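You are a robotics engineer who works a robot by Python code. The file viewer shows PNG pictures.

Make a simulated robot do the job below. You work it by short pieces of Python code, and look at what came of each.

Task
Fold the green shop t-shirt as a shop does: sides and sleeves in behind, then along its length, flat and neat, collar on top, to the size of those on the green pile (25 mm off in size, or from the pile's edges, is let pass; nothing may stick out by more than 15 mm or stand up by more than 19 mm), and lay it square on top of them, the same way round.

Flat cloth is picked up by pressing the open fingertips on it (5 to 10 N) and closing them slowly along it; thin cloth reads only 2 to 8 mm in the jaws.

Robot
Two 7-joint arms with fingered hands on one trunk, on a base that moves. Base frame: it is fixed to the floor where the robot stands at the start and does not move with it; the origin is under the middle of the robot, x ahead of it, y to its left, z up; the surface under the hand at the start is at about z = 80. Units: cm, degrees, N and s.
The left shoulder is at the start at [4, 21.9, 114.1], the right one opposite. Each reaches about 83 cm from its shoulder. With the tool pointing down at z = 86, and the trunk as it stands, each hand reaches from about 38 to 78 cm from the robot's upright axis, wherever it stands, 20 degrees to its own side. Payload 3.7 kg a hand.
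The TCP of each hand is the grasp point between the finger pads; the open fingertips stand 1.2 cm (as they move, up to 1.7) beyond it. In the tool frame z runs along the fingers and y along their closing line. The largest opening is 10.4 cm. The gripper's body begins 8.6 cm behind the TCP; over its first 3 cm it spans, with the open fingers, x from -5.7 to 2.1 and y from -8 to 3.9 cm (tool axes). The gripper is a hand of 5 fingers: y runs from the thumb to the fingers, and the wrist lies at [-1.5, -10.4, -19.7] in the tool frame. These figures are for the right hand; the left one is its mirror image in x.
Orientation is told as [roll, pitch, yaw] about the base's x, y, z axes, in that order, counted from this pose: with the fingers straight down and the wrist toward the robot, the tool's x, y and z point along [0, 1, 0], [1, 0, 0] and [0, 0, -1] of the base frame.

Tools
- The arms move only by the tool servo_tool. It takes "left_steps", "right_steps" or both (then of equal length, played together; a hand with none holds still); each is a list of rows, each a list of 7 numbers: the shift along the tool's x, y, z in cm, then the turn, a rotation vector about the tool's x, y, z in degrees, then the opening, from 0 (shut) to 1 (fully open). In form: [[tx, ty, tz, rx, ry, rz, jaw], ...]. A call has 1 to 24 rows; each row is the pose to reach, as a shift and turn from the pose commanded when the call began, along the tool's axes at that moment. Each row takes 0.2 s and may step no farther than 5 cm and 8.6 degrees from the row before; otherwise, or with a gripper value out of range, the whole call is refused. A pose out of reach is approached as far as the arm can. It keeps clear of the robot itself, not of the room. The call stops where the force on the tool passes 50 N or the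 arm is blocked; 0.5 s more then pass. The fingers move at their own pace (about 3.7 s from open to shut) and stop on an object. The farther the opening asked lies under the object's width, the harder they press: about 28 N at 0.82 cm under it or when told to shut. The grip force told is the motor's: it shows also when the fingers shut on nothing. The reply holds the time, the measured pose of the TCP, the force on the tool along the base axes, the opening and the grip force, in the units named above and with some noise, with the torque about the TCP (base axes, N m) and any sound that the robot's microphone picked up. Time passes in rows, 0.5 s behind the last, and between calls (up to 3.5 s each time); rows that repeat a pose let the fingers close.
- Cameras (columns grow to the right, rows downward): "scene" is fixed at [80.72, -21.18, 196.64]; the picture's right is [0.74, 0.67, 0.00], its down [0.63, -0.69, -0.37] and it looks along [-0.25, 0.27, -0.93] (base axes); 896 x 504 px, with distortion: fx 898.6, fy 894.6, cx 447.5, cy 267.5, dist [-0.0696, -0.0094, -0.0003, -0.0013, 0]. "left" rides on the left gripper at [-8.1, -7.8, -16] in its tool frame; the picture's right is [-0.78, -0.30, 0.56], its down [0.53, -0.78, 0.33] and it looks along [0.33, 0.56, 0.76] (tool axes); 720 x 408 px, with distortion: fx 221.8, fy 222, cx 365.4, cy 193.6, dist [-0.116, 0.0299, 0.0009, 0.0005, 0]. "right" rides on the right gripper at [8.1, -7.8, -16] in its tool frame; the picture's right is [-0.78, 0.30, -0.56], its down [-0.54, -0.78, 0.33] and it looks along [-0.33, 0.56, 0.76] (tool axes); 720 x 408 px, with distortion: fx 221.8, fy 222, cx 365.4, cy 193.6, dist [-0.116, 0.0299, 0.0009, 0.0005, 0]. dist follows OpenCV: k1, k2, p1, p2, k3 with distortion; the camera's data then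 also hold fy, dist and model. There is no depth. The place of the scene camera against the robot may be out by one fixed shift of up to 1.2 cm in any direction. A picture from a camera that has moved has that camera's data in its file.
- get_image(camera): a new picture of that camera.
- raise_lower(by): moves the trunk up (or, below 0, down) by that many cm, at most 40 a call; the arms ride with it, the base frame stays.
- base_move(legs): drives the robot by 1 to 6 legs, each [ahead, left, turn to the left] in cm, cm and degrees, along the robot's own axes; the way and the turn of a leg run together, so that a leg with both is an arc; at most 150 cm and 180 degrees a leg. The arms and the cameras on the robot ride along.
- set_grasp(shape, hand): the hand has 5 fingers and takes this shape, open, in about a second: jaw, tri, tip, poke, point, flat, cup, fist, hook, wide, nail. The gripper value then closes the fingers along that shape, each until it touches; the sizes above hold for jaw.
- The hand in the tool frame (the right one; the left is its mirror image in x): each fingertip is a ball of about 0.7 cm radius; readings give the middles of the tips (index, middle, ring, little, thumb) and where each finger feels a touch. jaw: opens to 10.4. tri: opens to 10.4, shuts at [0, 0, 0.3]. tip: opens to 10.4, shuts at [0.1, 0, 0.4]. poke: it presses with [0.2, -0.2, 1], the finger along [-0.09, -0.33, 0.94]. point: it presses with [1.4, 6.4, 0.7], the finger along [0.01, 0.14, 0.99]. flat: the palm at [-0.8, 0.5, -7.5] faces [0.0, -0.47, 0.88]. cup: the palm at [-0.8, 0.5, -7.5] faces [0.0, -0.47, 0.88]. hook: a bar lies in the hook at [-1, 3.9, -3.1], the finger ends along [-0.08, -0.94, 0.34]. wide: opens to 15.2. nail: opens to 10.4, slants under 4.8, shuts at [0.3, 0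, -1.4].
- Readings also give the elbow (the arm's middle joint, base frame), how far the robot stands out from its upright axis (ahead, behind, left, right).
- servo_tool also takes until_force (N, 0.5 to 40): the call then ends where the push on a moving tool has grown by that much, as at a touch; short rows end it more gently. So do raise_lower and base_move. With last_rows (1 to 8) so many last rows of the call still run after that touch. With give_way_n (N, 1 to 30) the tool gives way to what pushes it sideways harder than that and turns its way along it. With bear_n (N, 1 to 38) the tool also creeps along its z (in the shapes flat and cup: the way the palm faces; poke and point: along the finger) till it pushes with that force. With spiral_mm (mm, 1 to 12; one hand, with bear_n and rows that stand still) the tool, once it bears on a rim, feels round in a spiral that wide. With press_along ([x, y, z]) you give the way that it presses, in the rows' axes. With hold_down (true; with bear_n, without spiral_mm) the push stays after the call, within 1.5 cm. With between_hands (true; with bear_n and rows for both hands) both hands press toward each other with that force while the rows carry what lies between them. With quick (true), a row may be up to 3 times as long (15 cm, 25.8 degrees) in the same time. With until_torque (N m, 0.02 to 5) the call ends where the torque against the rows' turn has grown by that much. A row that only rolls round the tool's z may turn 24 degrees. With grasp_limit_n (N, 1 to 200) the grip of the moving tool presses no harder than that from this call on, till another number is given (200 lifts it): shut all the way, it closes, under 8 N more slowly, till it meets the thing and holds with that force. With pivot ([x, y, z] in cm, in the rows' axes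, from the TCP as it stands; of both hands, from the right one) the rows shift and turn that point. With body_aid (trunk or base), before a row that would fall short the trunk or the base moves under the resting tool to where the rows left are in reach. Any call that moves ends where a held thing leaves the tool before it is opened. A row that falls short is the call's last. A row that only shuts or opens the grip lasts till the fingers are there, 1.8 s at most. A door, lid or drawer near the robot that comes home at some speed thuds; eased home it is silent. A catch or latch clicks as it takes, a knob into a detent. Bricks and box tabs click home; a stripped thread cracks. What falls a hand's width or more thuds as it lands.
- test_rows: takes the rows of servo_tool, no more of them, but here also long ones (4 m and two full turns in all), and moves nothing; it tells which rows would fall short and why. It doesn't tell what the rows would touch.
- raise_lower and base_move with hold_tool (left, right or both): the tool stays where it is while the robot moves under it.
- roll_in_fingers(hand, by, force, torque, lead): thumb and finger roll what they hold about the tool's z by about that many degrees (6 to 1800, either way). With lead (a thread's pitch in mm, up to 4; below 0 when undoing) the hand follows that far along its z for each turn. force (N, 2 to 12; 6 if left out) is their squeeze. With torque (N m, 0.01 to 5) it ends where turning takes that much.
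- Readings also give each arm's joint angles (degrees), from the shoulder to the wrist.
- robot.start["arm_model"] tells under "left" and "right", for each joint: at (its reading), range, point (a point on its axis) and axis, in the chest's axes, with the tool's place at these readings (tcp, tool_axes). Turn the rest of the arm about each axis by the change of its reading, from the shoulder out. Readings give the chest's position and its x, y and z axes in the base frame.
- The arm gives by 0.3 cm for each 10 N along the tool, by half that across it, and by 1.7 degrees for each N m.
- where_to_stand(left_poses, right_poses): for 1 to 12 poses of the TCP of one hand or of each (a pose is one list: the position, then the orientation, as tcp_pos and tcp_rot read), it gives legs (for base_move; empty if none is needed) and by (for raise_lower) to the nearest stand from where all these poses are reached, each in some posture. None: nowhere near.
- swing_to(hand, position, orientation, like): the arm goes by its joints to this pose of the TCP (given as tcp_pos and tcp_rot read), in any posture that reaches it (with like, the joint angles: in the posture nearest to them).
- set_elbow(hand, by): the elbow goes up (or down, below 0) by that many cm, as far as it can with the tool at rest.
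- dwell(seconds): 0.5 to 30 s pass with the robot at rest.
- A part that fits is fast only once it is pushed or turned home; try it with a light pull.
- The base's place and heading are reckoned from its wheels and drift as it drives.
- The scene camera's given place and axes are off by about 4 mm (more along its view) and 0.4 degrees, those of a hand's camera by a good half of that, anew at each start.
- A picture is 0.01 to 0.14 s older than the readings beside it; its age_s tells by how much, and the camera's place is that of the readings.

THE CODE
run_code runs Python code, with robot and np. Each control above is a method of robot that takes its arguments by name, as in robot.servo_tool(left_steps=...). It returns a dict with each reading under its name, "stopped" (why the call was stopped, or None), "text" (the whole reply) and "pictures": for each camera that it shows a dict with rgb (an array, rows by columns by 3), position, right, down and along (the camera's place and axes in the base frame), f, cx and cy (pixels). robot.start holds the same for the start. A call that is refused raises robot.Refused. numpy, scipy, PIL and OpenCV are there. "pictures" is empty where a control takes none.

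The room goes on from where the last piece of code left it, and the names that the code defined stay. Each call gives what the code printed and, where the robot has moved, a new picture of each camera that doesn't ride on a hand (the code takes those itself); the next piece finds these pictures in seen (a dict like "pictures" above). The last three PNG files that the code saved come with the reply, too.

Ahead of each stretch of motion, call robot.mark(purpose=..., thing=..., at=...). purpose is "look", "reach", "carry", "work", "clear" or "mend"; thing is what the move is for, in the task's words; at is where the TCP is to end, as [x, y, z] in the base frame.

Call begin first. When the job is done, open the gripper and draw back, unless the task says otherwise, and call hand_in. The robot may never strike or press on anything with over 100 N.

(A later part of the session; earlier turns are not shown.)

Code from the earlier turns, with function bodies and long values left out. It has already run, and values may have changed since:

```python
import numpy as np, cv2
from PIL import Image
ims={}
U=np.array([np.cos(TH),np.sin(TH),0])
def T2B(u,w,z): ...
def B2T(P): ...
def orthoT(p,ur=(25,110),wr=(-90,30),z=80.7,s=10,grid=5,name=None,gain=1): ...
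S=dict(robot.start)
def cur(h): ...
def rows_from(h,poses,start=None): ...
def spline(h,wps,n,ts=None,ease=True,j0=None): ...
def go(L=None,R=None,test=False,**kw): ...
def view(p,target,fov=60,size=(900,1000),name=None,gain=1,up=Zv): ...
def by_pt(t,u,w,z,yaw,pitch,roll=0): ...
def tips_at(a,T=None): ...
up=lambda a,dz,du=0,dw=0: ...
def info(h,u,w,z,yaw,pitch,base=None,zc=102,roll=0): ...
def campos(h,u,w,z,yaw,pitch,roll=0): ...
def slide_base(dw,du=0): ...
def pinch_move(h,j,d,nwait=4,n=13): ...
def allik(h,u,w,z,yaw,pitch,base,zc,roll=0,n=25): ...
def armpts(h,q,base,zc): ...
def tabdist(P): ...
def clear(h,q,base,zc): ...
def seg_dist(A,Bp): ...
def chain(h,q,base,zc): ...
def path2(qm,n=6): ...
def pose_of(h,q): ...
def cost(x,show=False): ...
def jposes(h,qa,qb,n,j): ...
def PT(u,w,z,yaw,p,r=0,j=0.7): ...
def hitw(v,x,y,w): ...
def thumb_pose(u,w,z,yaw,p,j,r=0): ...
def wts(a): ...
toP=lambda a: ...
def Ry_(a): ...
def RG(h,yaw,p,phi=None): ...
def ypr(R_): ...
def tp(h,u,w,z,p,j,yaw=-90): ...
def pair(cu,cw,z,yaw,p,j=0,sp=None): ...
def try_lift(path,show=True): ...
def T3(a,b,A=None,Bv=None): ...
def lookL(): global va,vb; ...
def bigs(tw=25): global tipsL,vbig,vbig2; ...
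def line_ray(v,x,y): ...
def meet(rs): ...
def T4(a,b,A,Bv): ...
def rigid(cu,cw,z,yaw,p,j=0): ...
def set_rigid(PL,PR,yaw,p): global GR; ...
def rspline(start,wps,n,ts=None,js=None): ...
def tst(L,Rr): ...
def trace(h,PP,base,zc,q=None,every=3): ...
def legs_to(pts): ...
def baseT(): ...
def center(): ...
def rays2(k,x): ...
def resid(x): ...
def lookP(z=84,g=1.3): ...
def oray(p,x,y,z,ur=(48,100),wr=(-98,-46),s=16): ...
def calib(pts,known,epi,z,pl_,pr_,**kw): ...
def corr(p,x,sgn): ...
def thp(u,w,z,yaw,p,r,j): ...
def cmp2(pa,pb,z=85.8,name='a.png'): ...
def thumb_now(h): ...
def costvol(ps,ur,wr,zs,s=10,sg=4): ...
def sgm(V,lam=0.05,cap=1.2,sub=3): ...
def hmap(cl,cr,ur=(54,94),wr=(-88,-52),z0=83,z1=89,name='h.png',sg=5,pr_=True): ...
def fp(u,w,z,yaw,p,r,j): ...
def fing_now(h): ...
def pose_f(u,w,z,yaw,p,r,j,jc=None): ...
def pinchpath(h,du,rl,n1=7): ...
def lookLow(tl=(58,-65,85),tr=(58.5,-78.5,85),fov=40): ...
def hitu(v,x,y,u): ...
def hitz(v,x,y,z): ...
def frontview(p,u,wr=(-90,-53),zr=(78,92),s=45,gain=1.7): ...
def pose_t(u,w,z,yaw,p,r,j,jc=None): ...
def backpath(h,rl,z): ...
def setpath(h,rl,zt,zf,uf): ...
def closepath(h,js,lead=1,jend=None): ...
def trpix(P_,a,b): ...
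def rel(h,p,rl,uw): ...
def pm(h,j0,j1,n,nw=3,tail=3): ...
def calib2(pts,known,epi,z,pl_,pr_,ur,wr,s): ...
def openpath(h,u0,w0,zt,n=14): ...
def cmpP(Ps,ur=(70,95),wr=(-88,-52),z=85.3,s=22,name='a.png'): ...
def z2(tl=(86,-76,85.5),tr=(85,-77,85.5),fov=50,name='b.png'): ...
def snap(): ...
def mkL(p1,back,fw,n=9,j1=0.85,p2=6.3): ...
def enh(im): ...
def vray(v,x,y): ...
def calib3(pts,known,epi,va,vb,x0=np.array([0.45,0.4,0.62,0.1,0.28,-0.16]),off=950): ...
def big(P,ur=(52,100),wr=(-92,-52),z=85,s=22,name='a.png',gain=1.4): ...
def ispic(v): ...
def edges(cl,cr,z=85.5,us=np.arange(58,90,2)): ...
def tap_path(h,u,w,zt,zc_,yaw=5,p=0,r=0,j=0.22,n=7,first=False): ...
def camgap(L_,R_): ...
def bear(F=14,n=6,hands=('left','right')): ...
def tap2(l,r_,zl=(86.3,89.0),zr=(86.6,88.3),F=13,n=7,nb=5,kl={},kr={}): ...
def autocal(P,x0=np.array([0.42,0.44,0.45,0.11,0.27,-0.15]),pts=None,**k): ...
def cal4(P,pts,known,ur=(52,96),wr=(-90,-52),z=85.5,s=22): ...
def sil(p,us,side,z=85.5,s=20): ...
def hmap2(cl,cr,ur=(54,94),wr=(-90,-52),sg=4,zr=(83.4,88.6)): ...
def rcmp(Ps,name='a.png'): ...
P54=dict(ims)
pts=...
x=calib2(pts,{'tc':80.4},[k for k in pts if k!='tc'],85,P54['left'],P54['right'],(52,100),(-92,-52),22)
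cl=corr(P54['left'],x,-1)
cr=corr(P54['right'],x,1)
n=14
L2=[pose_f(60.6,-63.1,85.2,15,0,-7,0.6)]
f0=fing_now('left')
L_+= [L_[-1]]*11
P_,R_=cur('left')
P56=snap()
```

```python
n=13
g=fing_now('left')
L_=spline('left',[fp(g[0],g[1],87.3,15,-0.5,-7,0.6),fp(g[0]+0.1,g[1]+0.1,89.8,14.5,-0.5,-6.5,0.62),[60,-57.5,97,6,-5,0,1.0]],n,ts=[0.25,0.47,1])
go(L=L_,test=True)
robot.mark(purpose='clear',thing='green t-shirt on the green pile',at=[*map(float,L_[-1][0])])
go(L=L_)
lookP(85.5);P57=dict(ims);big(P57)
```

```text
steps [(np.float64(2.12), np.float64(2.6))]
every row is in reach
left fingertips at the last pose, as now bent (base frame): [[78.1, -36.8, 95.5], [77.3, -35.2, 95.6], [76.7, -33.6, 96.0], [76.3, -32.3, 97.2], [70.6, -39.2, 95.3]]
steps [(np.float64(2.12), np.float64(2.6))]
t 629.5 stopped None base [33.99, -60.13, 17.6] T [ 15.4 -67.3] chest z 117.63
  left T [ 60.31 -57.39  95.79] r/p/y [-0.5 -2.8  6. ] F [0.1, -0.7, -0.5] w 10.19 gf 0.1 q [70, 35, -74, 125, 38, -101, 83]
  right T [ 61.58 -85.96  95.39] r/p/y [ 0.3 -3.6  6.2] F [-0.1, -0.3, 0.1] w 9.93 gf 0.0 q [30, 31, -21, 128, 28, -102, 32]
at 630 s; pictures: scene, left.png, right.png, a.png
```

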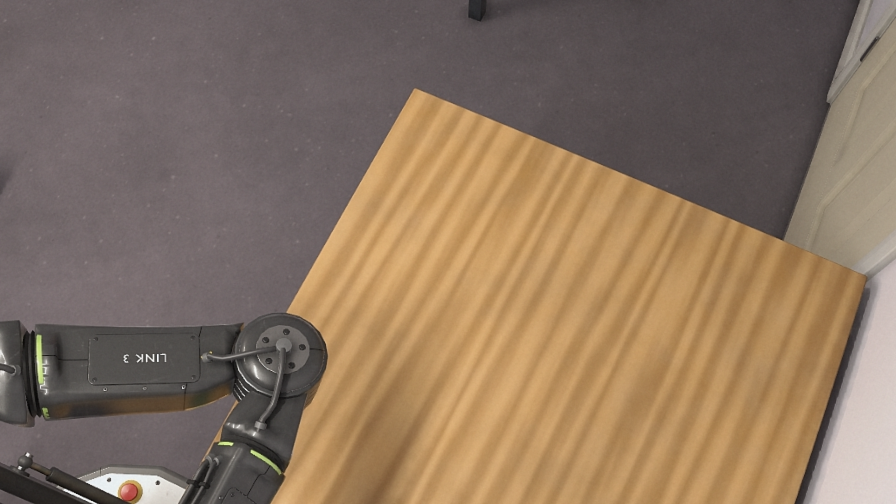

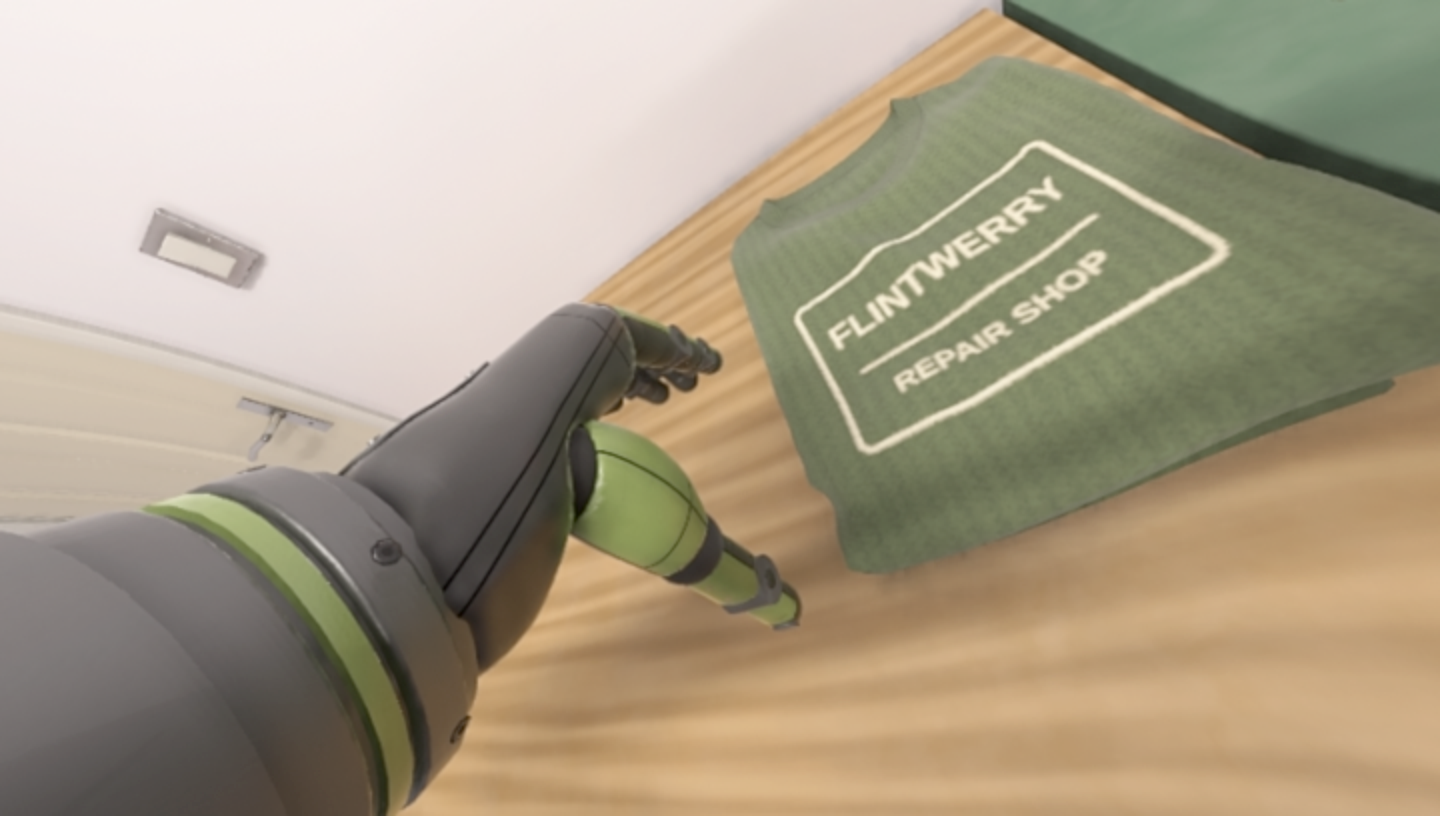

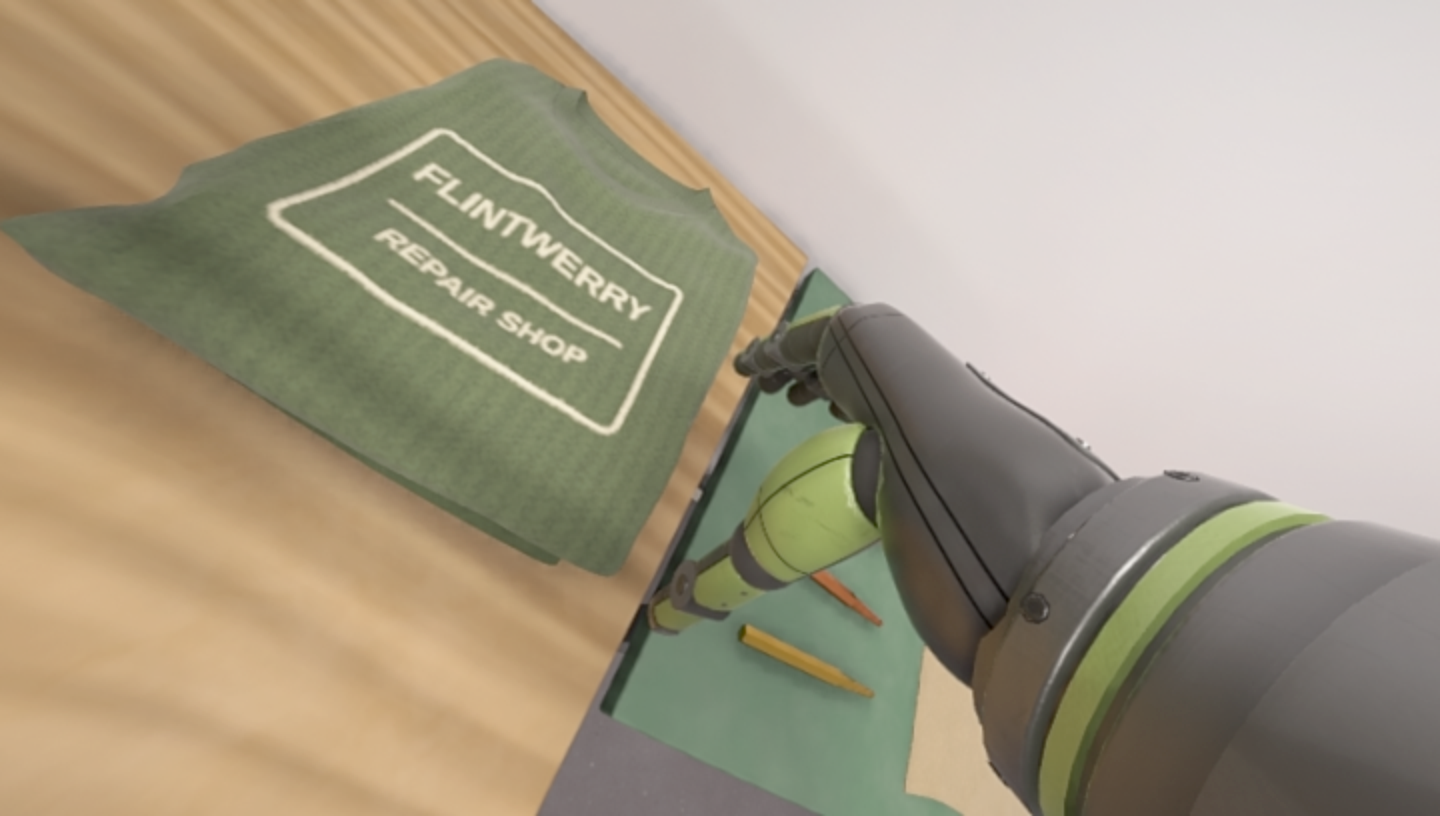

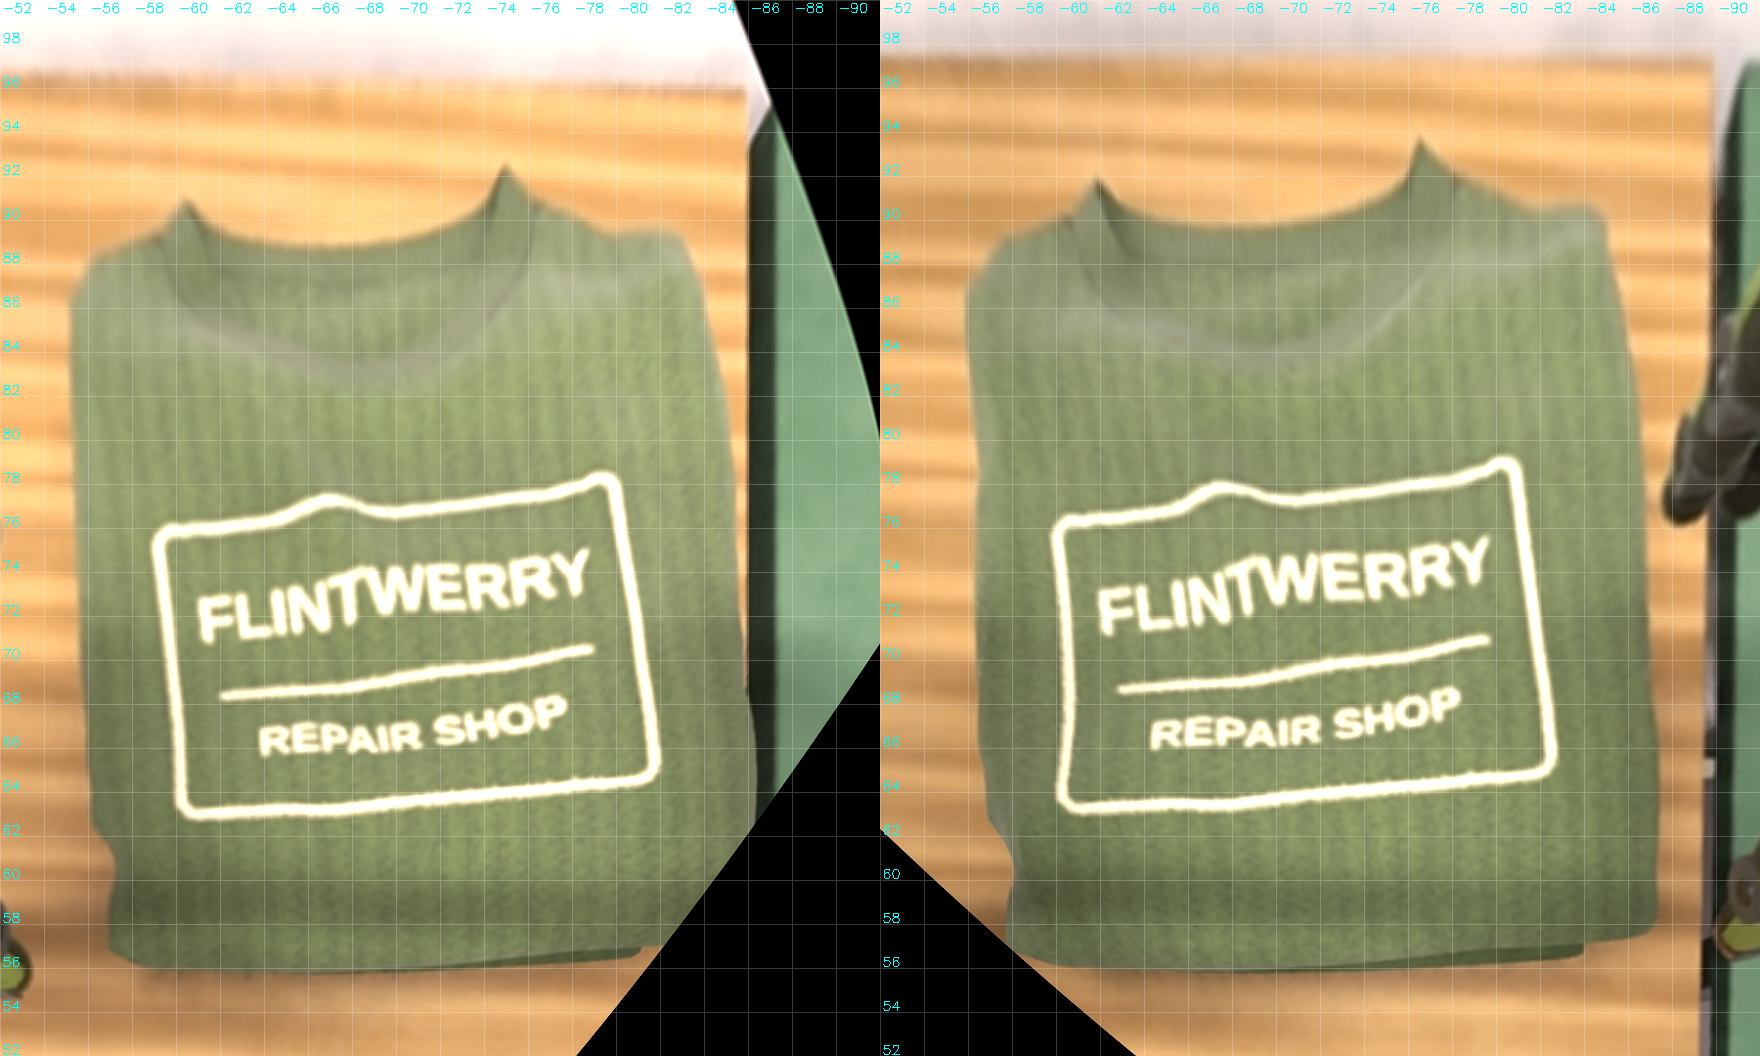

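```python
pts={'tc':((747,91),(1714,60)),'TL':((163,532),(1062,524)),'TR':((608,480),(1511,465)),'BL':((186,811),(1067,806)),'BR':((650,776),(1546,770)),'tipL':((186,200),(1096,178)),'tipR':((505,163),(1420,137)),'l1':((223,696),(1120,690)),'l2':((591,649),(1487,640))}
x=calib2(pts,{'tc':80.4},[k for k in pts if k!='tc'],85,P57['left'],P57['right'],(52,100),(-92,-52),22)
cl=corr(P57['left'],x,-1);cr=corr(P57['right'],x,1)
Hm,C=hmap2(cl,cr)
res=edges(cl,cr)
va=view(P57['left'],T2B(61,-60.5,86),fov=30,size=(900,800),gain=1.7,up=U);vb=view(P57['right'],T2B(61,-60.5,86),fov=26,size=(900,800),gain=1.7)
Image.fromarray(np.hstack([va['rgb'],vb['rgb']])).save('b.png')
```

```text
[ 0.44  0.47  0.33  0.09  0.27 -0.16]
   tc [104.4 -90.8  80.4] 0.0
   TL [ 75.6 -60.1  85.5] 0.03
   TR [ 77.6 -80.   86. ] 0.0
   BL [ 62.5 -61.3  86.8] 0.01
   BR [ 64.2 -81.5  86.3] 0.03
   tipL [ 92.  -61.   84.6] 0.03
   tipR [ 93.3 -75.9  84.9] 0.02
   l1 [ 68.1 -62.8  85.6] 0.01
   l2 [ 69.8 -79.   86.3] 0.0
       -56   -58   -60   -62   -64   -66   -68   -70   -72   -74   -76   -78   -80   -82   -84   -86
  90  84.5  84.5  84.7  84.8  84.4  84.6  84.3  84.4  84.5  84.2  87.8  84.6  84.9  85.1  85.1  84.1
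  88  85.0  84.8  84.5  84.6  84.2  84.2  84.1  84.3  84.4  84.4  85.1  85.1  85.1  85.8  85.5  84.9
  86  85.5  85.3  84.9  84.9  84.3  84.4  84.3  84.4  84.5     .  85.3  85.8  85.9  86.4  86.0  85.2
  84  85.8  85.8  85.6  85.7  85.5  85.1  84.9  84.8  85.1  85.7  85.9  86.1  86.1  86.4  86.3  85.2
  82  85.5  86.0  85.8  86.0  86.2  86.1  85.9  85.7  85.7  85.8  85.8  85.9  85.9  86.1  86.4     .
  80  85.3  85.9  85.6  85.7  86.2  86.1  85.7  85.6  85.5  85.5  85.5  85.7  86.1  86.1  86.3  86.6
  78  84.9  85.8  85.5  85.5  85.7  86.1  85.6  85.4  85.4  85.4  85.5  85.7  86.1  86.1  86.2  85.2
  76  85.3  85.6  85.5  85.5  85.5  85.7  86.1  85.7  85.7  85.7  85.7  85.7  86.1  86.1  86.1  85.5
  74  85.5  85.7  85.5  85.4  85.4  85.5  86.1  86.2  86.1  85.9  85.9  86.0  86.2  86.1  86.1  85.6
  72  85.6  85.9  85.5  85.4  85.4  85.4  85.6  86.2  86.1  85.8  85.9  86.1  86.3  86.3  86.2  85.6
  70  85.6  86.0  85.6  85.4  85.4  85.3  85.3  85.8  85.9  85.9  86.0  86.3  86.3  86.3  86.3     .
  68  85.7  86.2  85.8  85.7  85.5  85.5  85.5  85.5  85.7  85.7  86.0  86.3  86.3  86.3  86.4  88.5
  66  86.0  86.3  86.2  86.2  86.0  86.0  85.7  85.4  85.5  85.8  86.2  86.4  86.3  86.3  86.4  88.2
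  64  85.7  86.2  86.6  86.7  86.4  86.3  86.0  86.1  86.2  86.3  86.3  86.4  86.4  86.4  86.4  87.4
  63  85.6  85.2  86.7  86.8  86.5  86.4  86.2  86.2  86.3  86.4  86.2  86.2  86.2  86.3  86.4     .
  62  85.5  85.3  86.8  86.7  86.5  86.3  85.9  85.8  85.7  85.7  85.8  86.0  86.0  86.3  86.4     .
  61  85.1  85.5  86.6  86.3  86.3  86.2  85.6  85.4  85.4  85.5  85.7  86.1  86.0  86.2  86.3     .
  60  85.0  85.2  86.5  86.3  86.2  86.1  85.4  85.2  85.1  85.3  85.7  86.0  86.1  86.2     .     .
  59     .  85.2  86.5  86.2  86.2  85.9  85.3  85.1  85.0  85.2  85.6  85.9  86.1  86.1     .     .
  58     .  83.8  86.2  86.0  86.0  85.8  85.4  85.2  85.1  85.3  85.5  85.8  85.9  85.7     .     .
  57     .  83.5  86.1  85.6  85.6  85.6  85.4  85.2  85.1  85.2  85.3  85.7  85.5  83.5     .     .
pct [85.1 85.4 85.9 86.3 86.7 86.8]
 58  L  -57.6  -57.6 ->  -57.6 z 85.5 | R    nan  -86.3 ->    nan z  nan | width   nan
 60  L  -58.0  -58.0 ->  -58.0 z 85.4 | R    nan  -86.4 ->    nan z  nan | width   nan
 62  L  -57.3  -57.2 ->  -57.3 z 85.6 | R    nan  -86.5 ->    nan z  nan | width   nan
 64  L  -56.9  -56.8 ->  -57.0 z 85.8 | R    nan  -86.5 ->    nan z  nan | width   nan
 66  L  -56.8  -56.5 ->  -57.0 z 86.1 | R    nan  -86.5 ->    nan z  nan | width   nan
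 68  L  -56.6  -56.5 ->  -56.8 z 85.9 | R    nan  -86.1 ->    nan z  nan | width   nan
 70  L  -56.5  -56.4 ->  -56.6 z 85.8 | R  -86.2  -86.0 ->  -85.9 z 85.9 | width  29.3
 72  L  -56.5  -56.3 ->  -56.6 z 85.8 | R  -86.0  -85.9 ->  -85.8 z 85.8 | width  29.3
 74  L  -56.4  -56.4 ->  -56.4 z 85.5 | R  -86.0  -85.8 ->  -85.8 z 85.8 | width  29.4
 76  L  -56.3  -56.4 ->  -56.3 z 85.4 | R  -86.0  -85.8 ->  -85.7 z 85.8 | width  29.5
 78  L  -56.2  -56.5 ->  -56.1 z 85.0 | R  -86.0  -85.7 ->  -85.5 z 86.1 | width  29.4
 80  L  -56.2  -56.2 ->  -56.2 z 85.4 | R  -85.8  -85.5 ->  -85.4 z 86.0 | width  29.2
 82  L  -56.1  -56.1 ->  -56.2 z 85.6 | R  -85.5  -85.2 ->  -85.1 z 86.0 | width  28.9
 84  L  -56.1  -55.9 ->  -56.3 z 86.0 | R  -85.0  -84.8 ->  -84.7 z 86.0 | width  28.3
 86  L  -56.2  -56.2 ->  -56.3 z 85.6 | R  -84.6  -84.4 ->  -84.3 z 85.9 | width  28.0
 88  L  -57.9  -58.1 ->  -57.7 z 85.0 | R  -84.0  -84.0 ->  -84.0 z 85.5 | width  26.2
at 630 s; pictures: h.png, b.png
```

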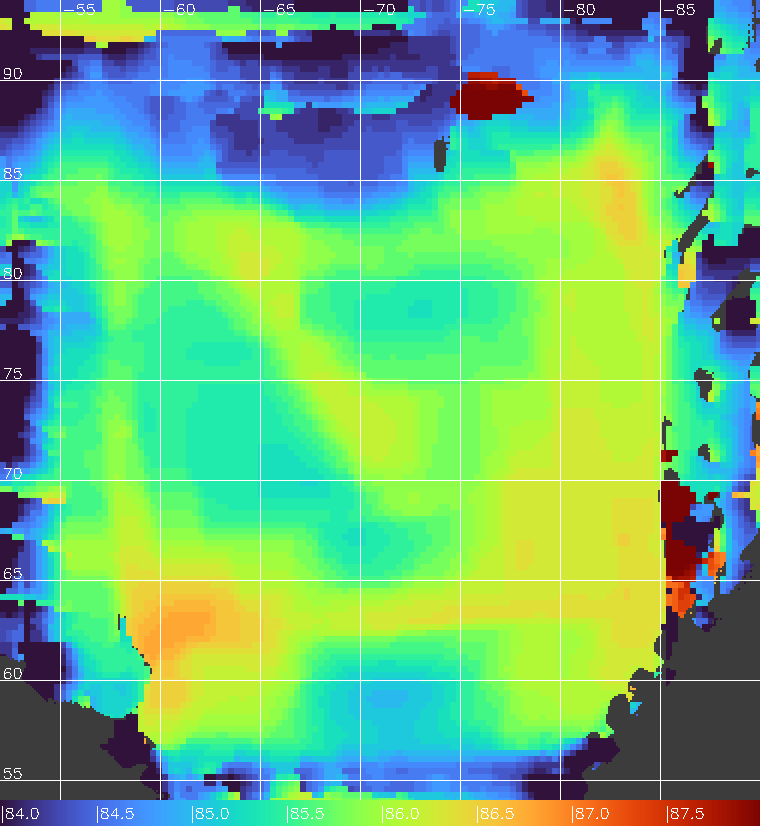

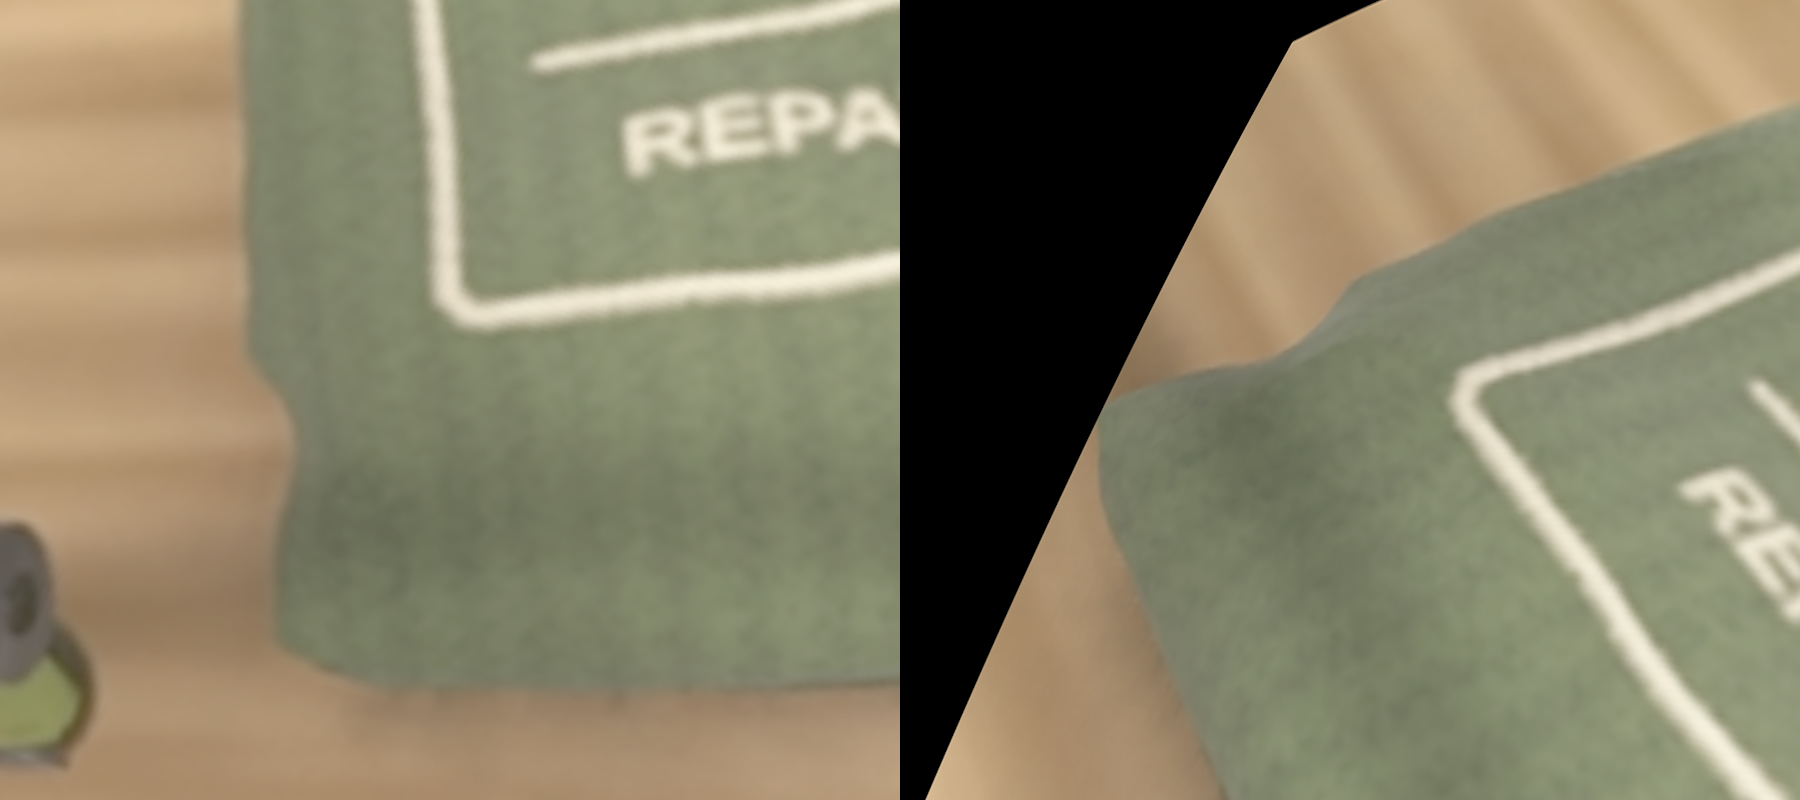

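```python
n=13
L_=spline('left',[fp(63.8,-60.5,92.3,10,-1,-5,1.0),fp(63.1,-62.0,89.2,12,1.5,-7,1.0),fp(63.1,-62.0,87.2,12,1.5,-7,1.0)],n,ts=[0.42,0.75,1])
L2=[pose_f(63.1,-62.0,85.2,12,1.5,-7,1.0)]
print(robot.test_rows(left_steps=rows_from('left',L_+L2))['text'][:200])
print(camgap(L_,[(cur('right')[0],cur('right')[1],1)]*n))
robot.mark(purpose='work',thing='old crease by the fold of the green t-shirt, pressed flat',at=[*map(float,L2[-1][0])])
go(L=L_)
f0=fing_now('left');P_,R_=cur('left');print(f0)
L_=[pose_f(f0[0]+du,f0[1],f0[2]-dz,12,1.5,-7,1.0) for du,dz in((0.0,0.3),(0.0,0.6),(0.0,0.8))];L_+= [L_[-1]]*10
r=go(L=L_,bear_n=19,press_along=[*map(float,R_.T@np.array([0,0,-1.]))])
P_,R_=cur('left')
for t in S['left_fingertips']: print(B2T(P_+R_@np.array(t)).round(2))
P58=snap();rcmp([P57,P58])
```

```text
every row is in reach
left fingertips at the last pose, as now bent (base frame): [[78.4, -41.8, 85.4], [77.7, -40.3, 85.1], [77.0, -38.7, 85.3], [75.9, -37.4, 87.0], [67.9, -46.9, 85.7]]
9.1
steps [(np.float64(1.38), np.float64(1.5))]
t 632.4 stopped None base [33.99, -60.13, 17.6] T [ 15.4 -67.3] chest z 117.58
  left T [ 57.37 -63.13  87.73] r/p/y [-6.9  1.4 11.9] F [0.1, -0.2, -0.4] w 10.19 gf 0.0 q [60, 27, -80, 122, 28, -99, 97]
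  right T [ 61.58 -85.99  95.38] r/p/y [ 0.3 -3.6  6.2] F [0.0, -0.4, 0.1] w 9.93 gf 0.0 q [30, 31, -21, 128, 28, -102, 32]
[ 63.08840159 -61.97280467  87.19008736]
steps [(np.float64(0.3), np.float64(0.17))]
t 635.4 stopped None base [33.99, -60.13, 17.6] T [ 15.4 -67.3] chest z 117.58
  left T [ 57.55 -63.22  85.46] r/p/y [-7.1 -1.2 12. ] F [-3.6, -1.2, 18.9] w 9.93 gf 0.1 q [57, 27, -82, 120, 21, -96, 98]
  right T [ 61.41 -86.03  95.46] r/p/y [ 0.3 -3.7  6.2] F [0.1, -0.4, 0.0] w 9.93 gf 0.0 q [30, 31, -21, 128, 28, -102, 32]
[ 63.45 -62.67  85.32]
[ 63.17 -60.94  84.97]
[ 62.91 -59.28  85.28]
[ 62.13 -57.68  86.92]
[ 51.84 -64.42  85.17]
at 635 s; pictures: scene, a.png
```

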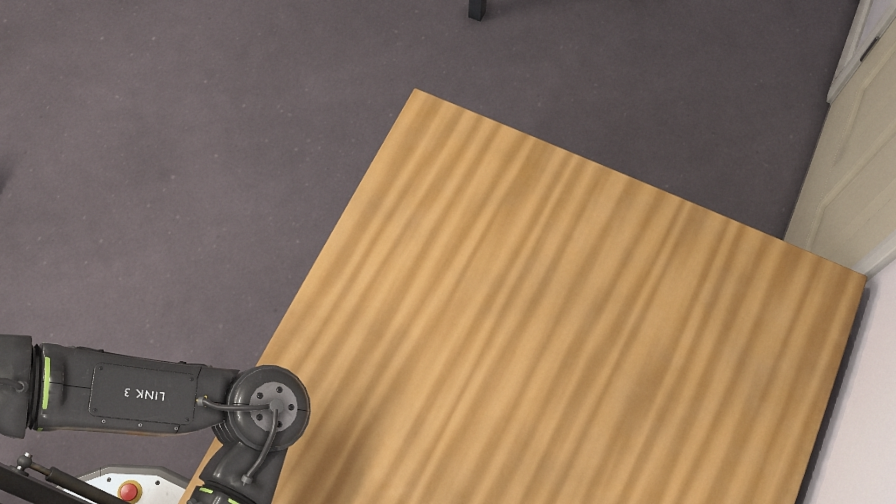

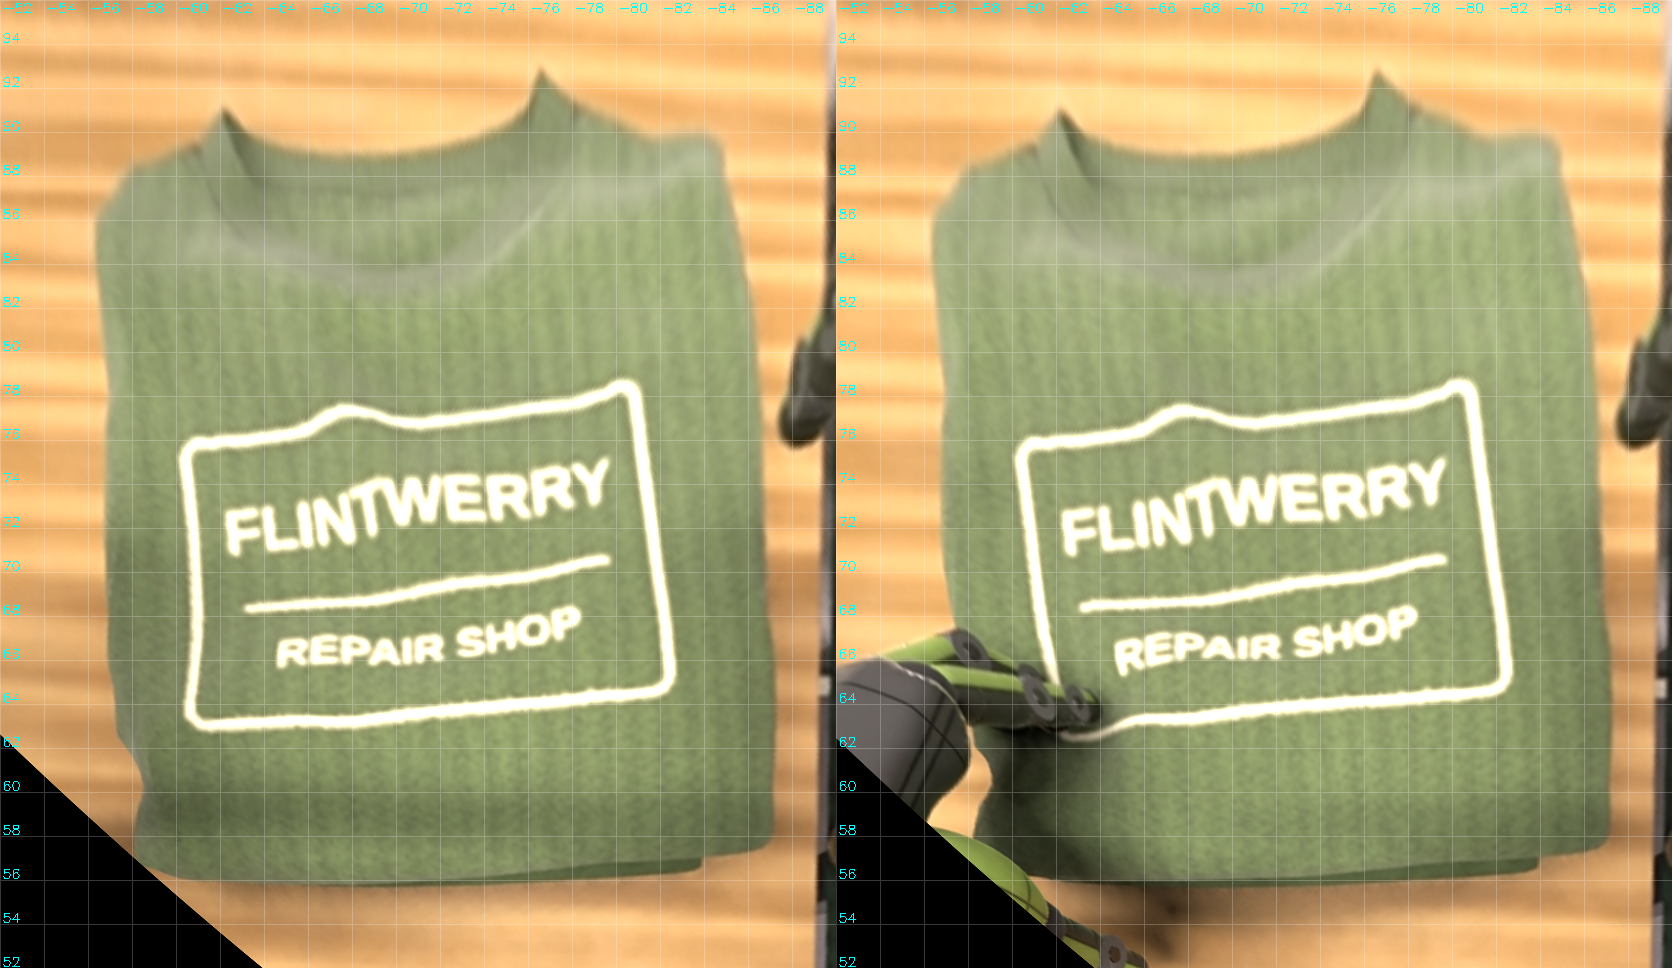

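```python
n=13
g=fing_now('left')
L_=spline('left',[fp(g[0],g[1],87.3,12,0.5,-7,1.0),fp(g[0]+0.1,g[1]+0.1,89.8,11.7,0.5,-6.5,1.0),[60,-57.5,97,6,-5,0,1.0]],n,ts=[0.25,0.47,1])
go(L=L_,test=True)
robot.mark(purpose='clear',thing='green t-shirt on the green pile',at=[*map(float,L_[-1][0])])
go(L=L_)
lookP(85.5);P59=dict(ims);big(P59)
```

```text
steps [(np.float64(1.92), np.float64(2.32))]
every row is in reach
left fingertips at the last pose, as now bent (base frame): [[79.9, -35.9, 95.7], [79.4, -34.3, 95.6], [78.7, -32.9, 96.0], [77.8, -31.5, 97.9], [68.8, -39.9, 95.3]]
steps [(np.float64(1.92), np.float64(2.32))]
t 638.3 stopped None base [33.99, -60.13, 17.6] T [ 15.4 -67.3] chest z 117.6
  left T [ 60.43 -57.29  95.83] r/p/y [-0.3 -2.3  5.9] F [0.4, -0.5, -0.5] w 10.4 gf 0.0 q [69, 35, -72, 125, 38, -101, 82]
  right T [ 61.57 -85.99  95.37] r/p/y [ 0.3 -3.6  6.2] F [0.1, -0.3, 0.2] w 9.93 gf 0.0 q [30, 31, -21, 128, 28, -102, 32]
at 638 s; pictures: scene, left.png, right.png, a.png
```

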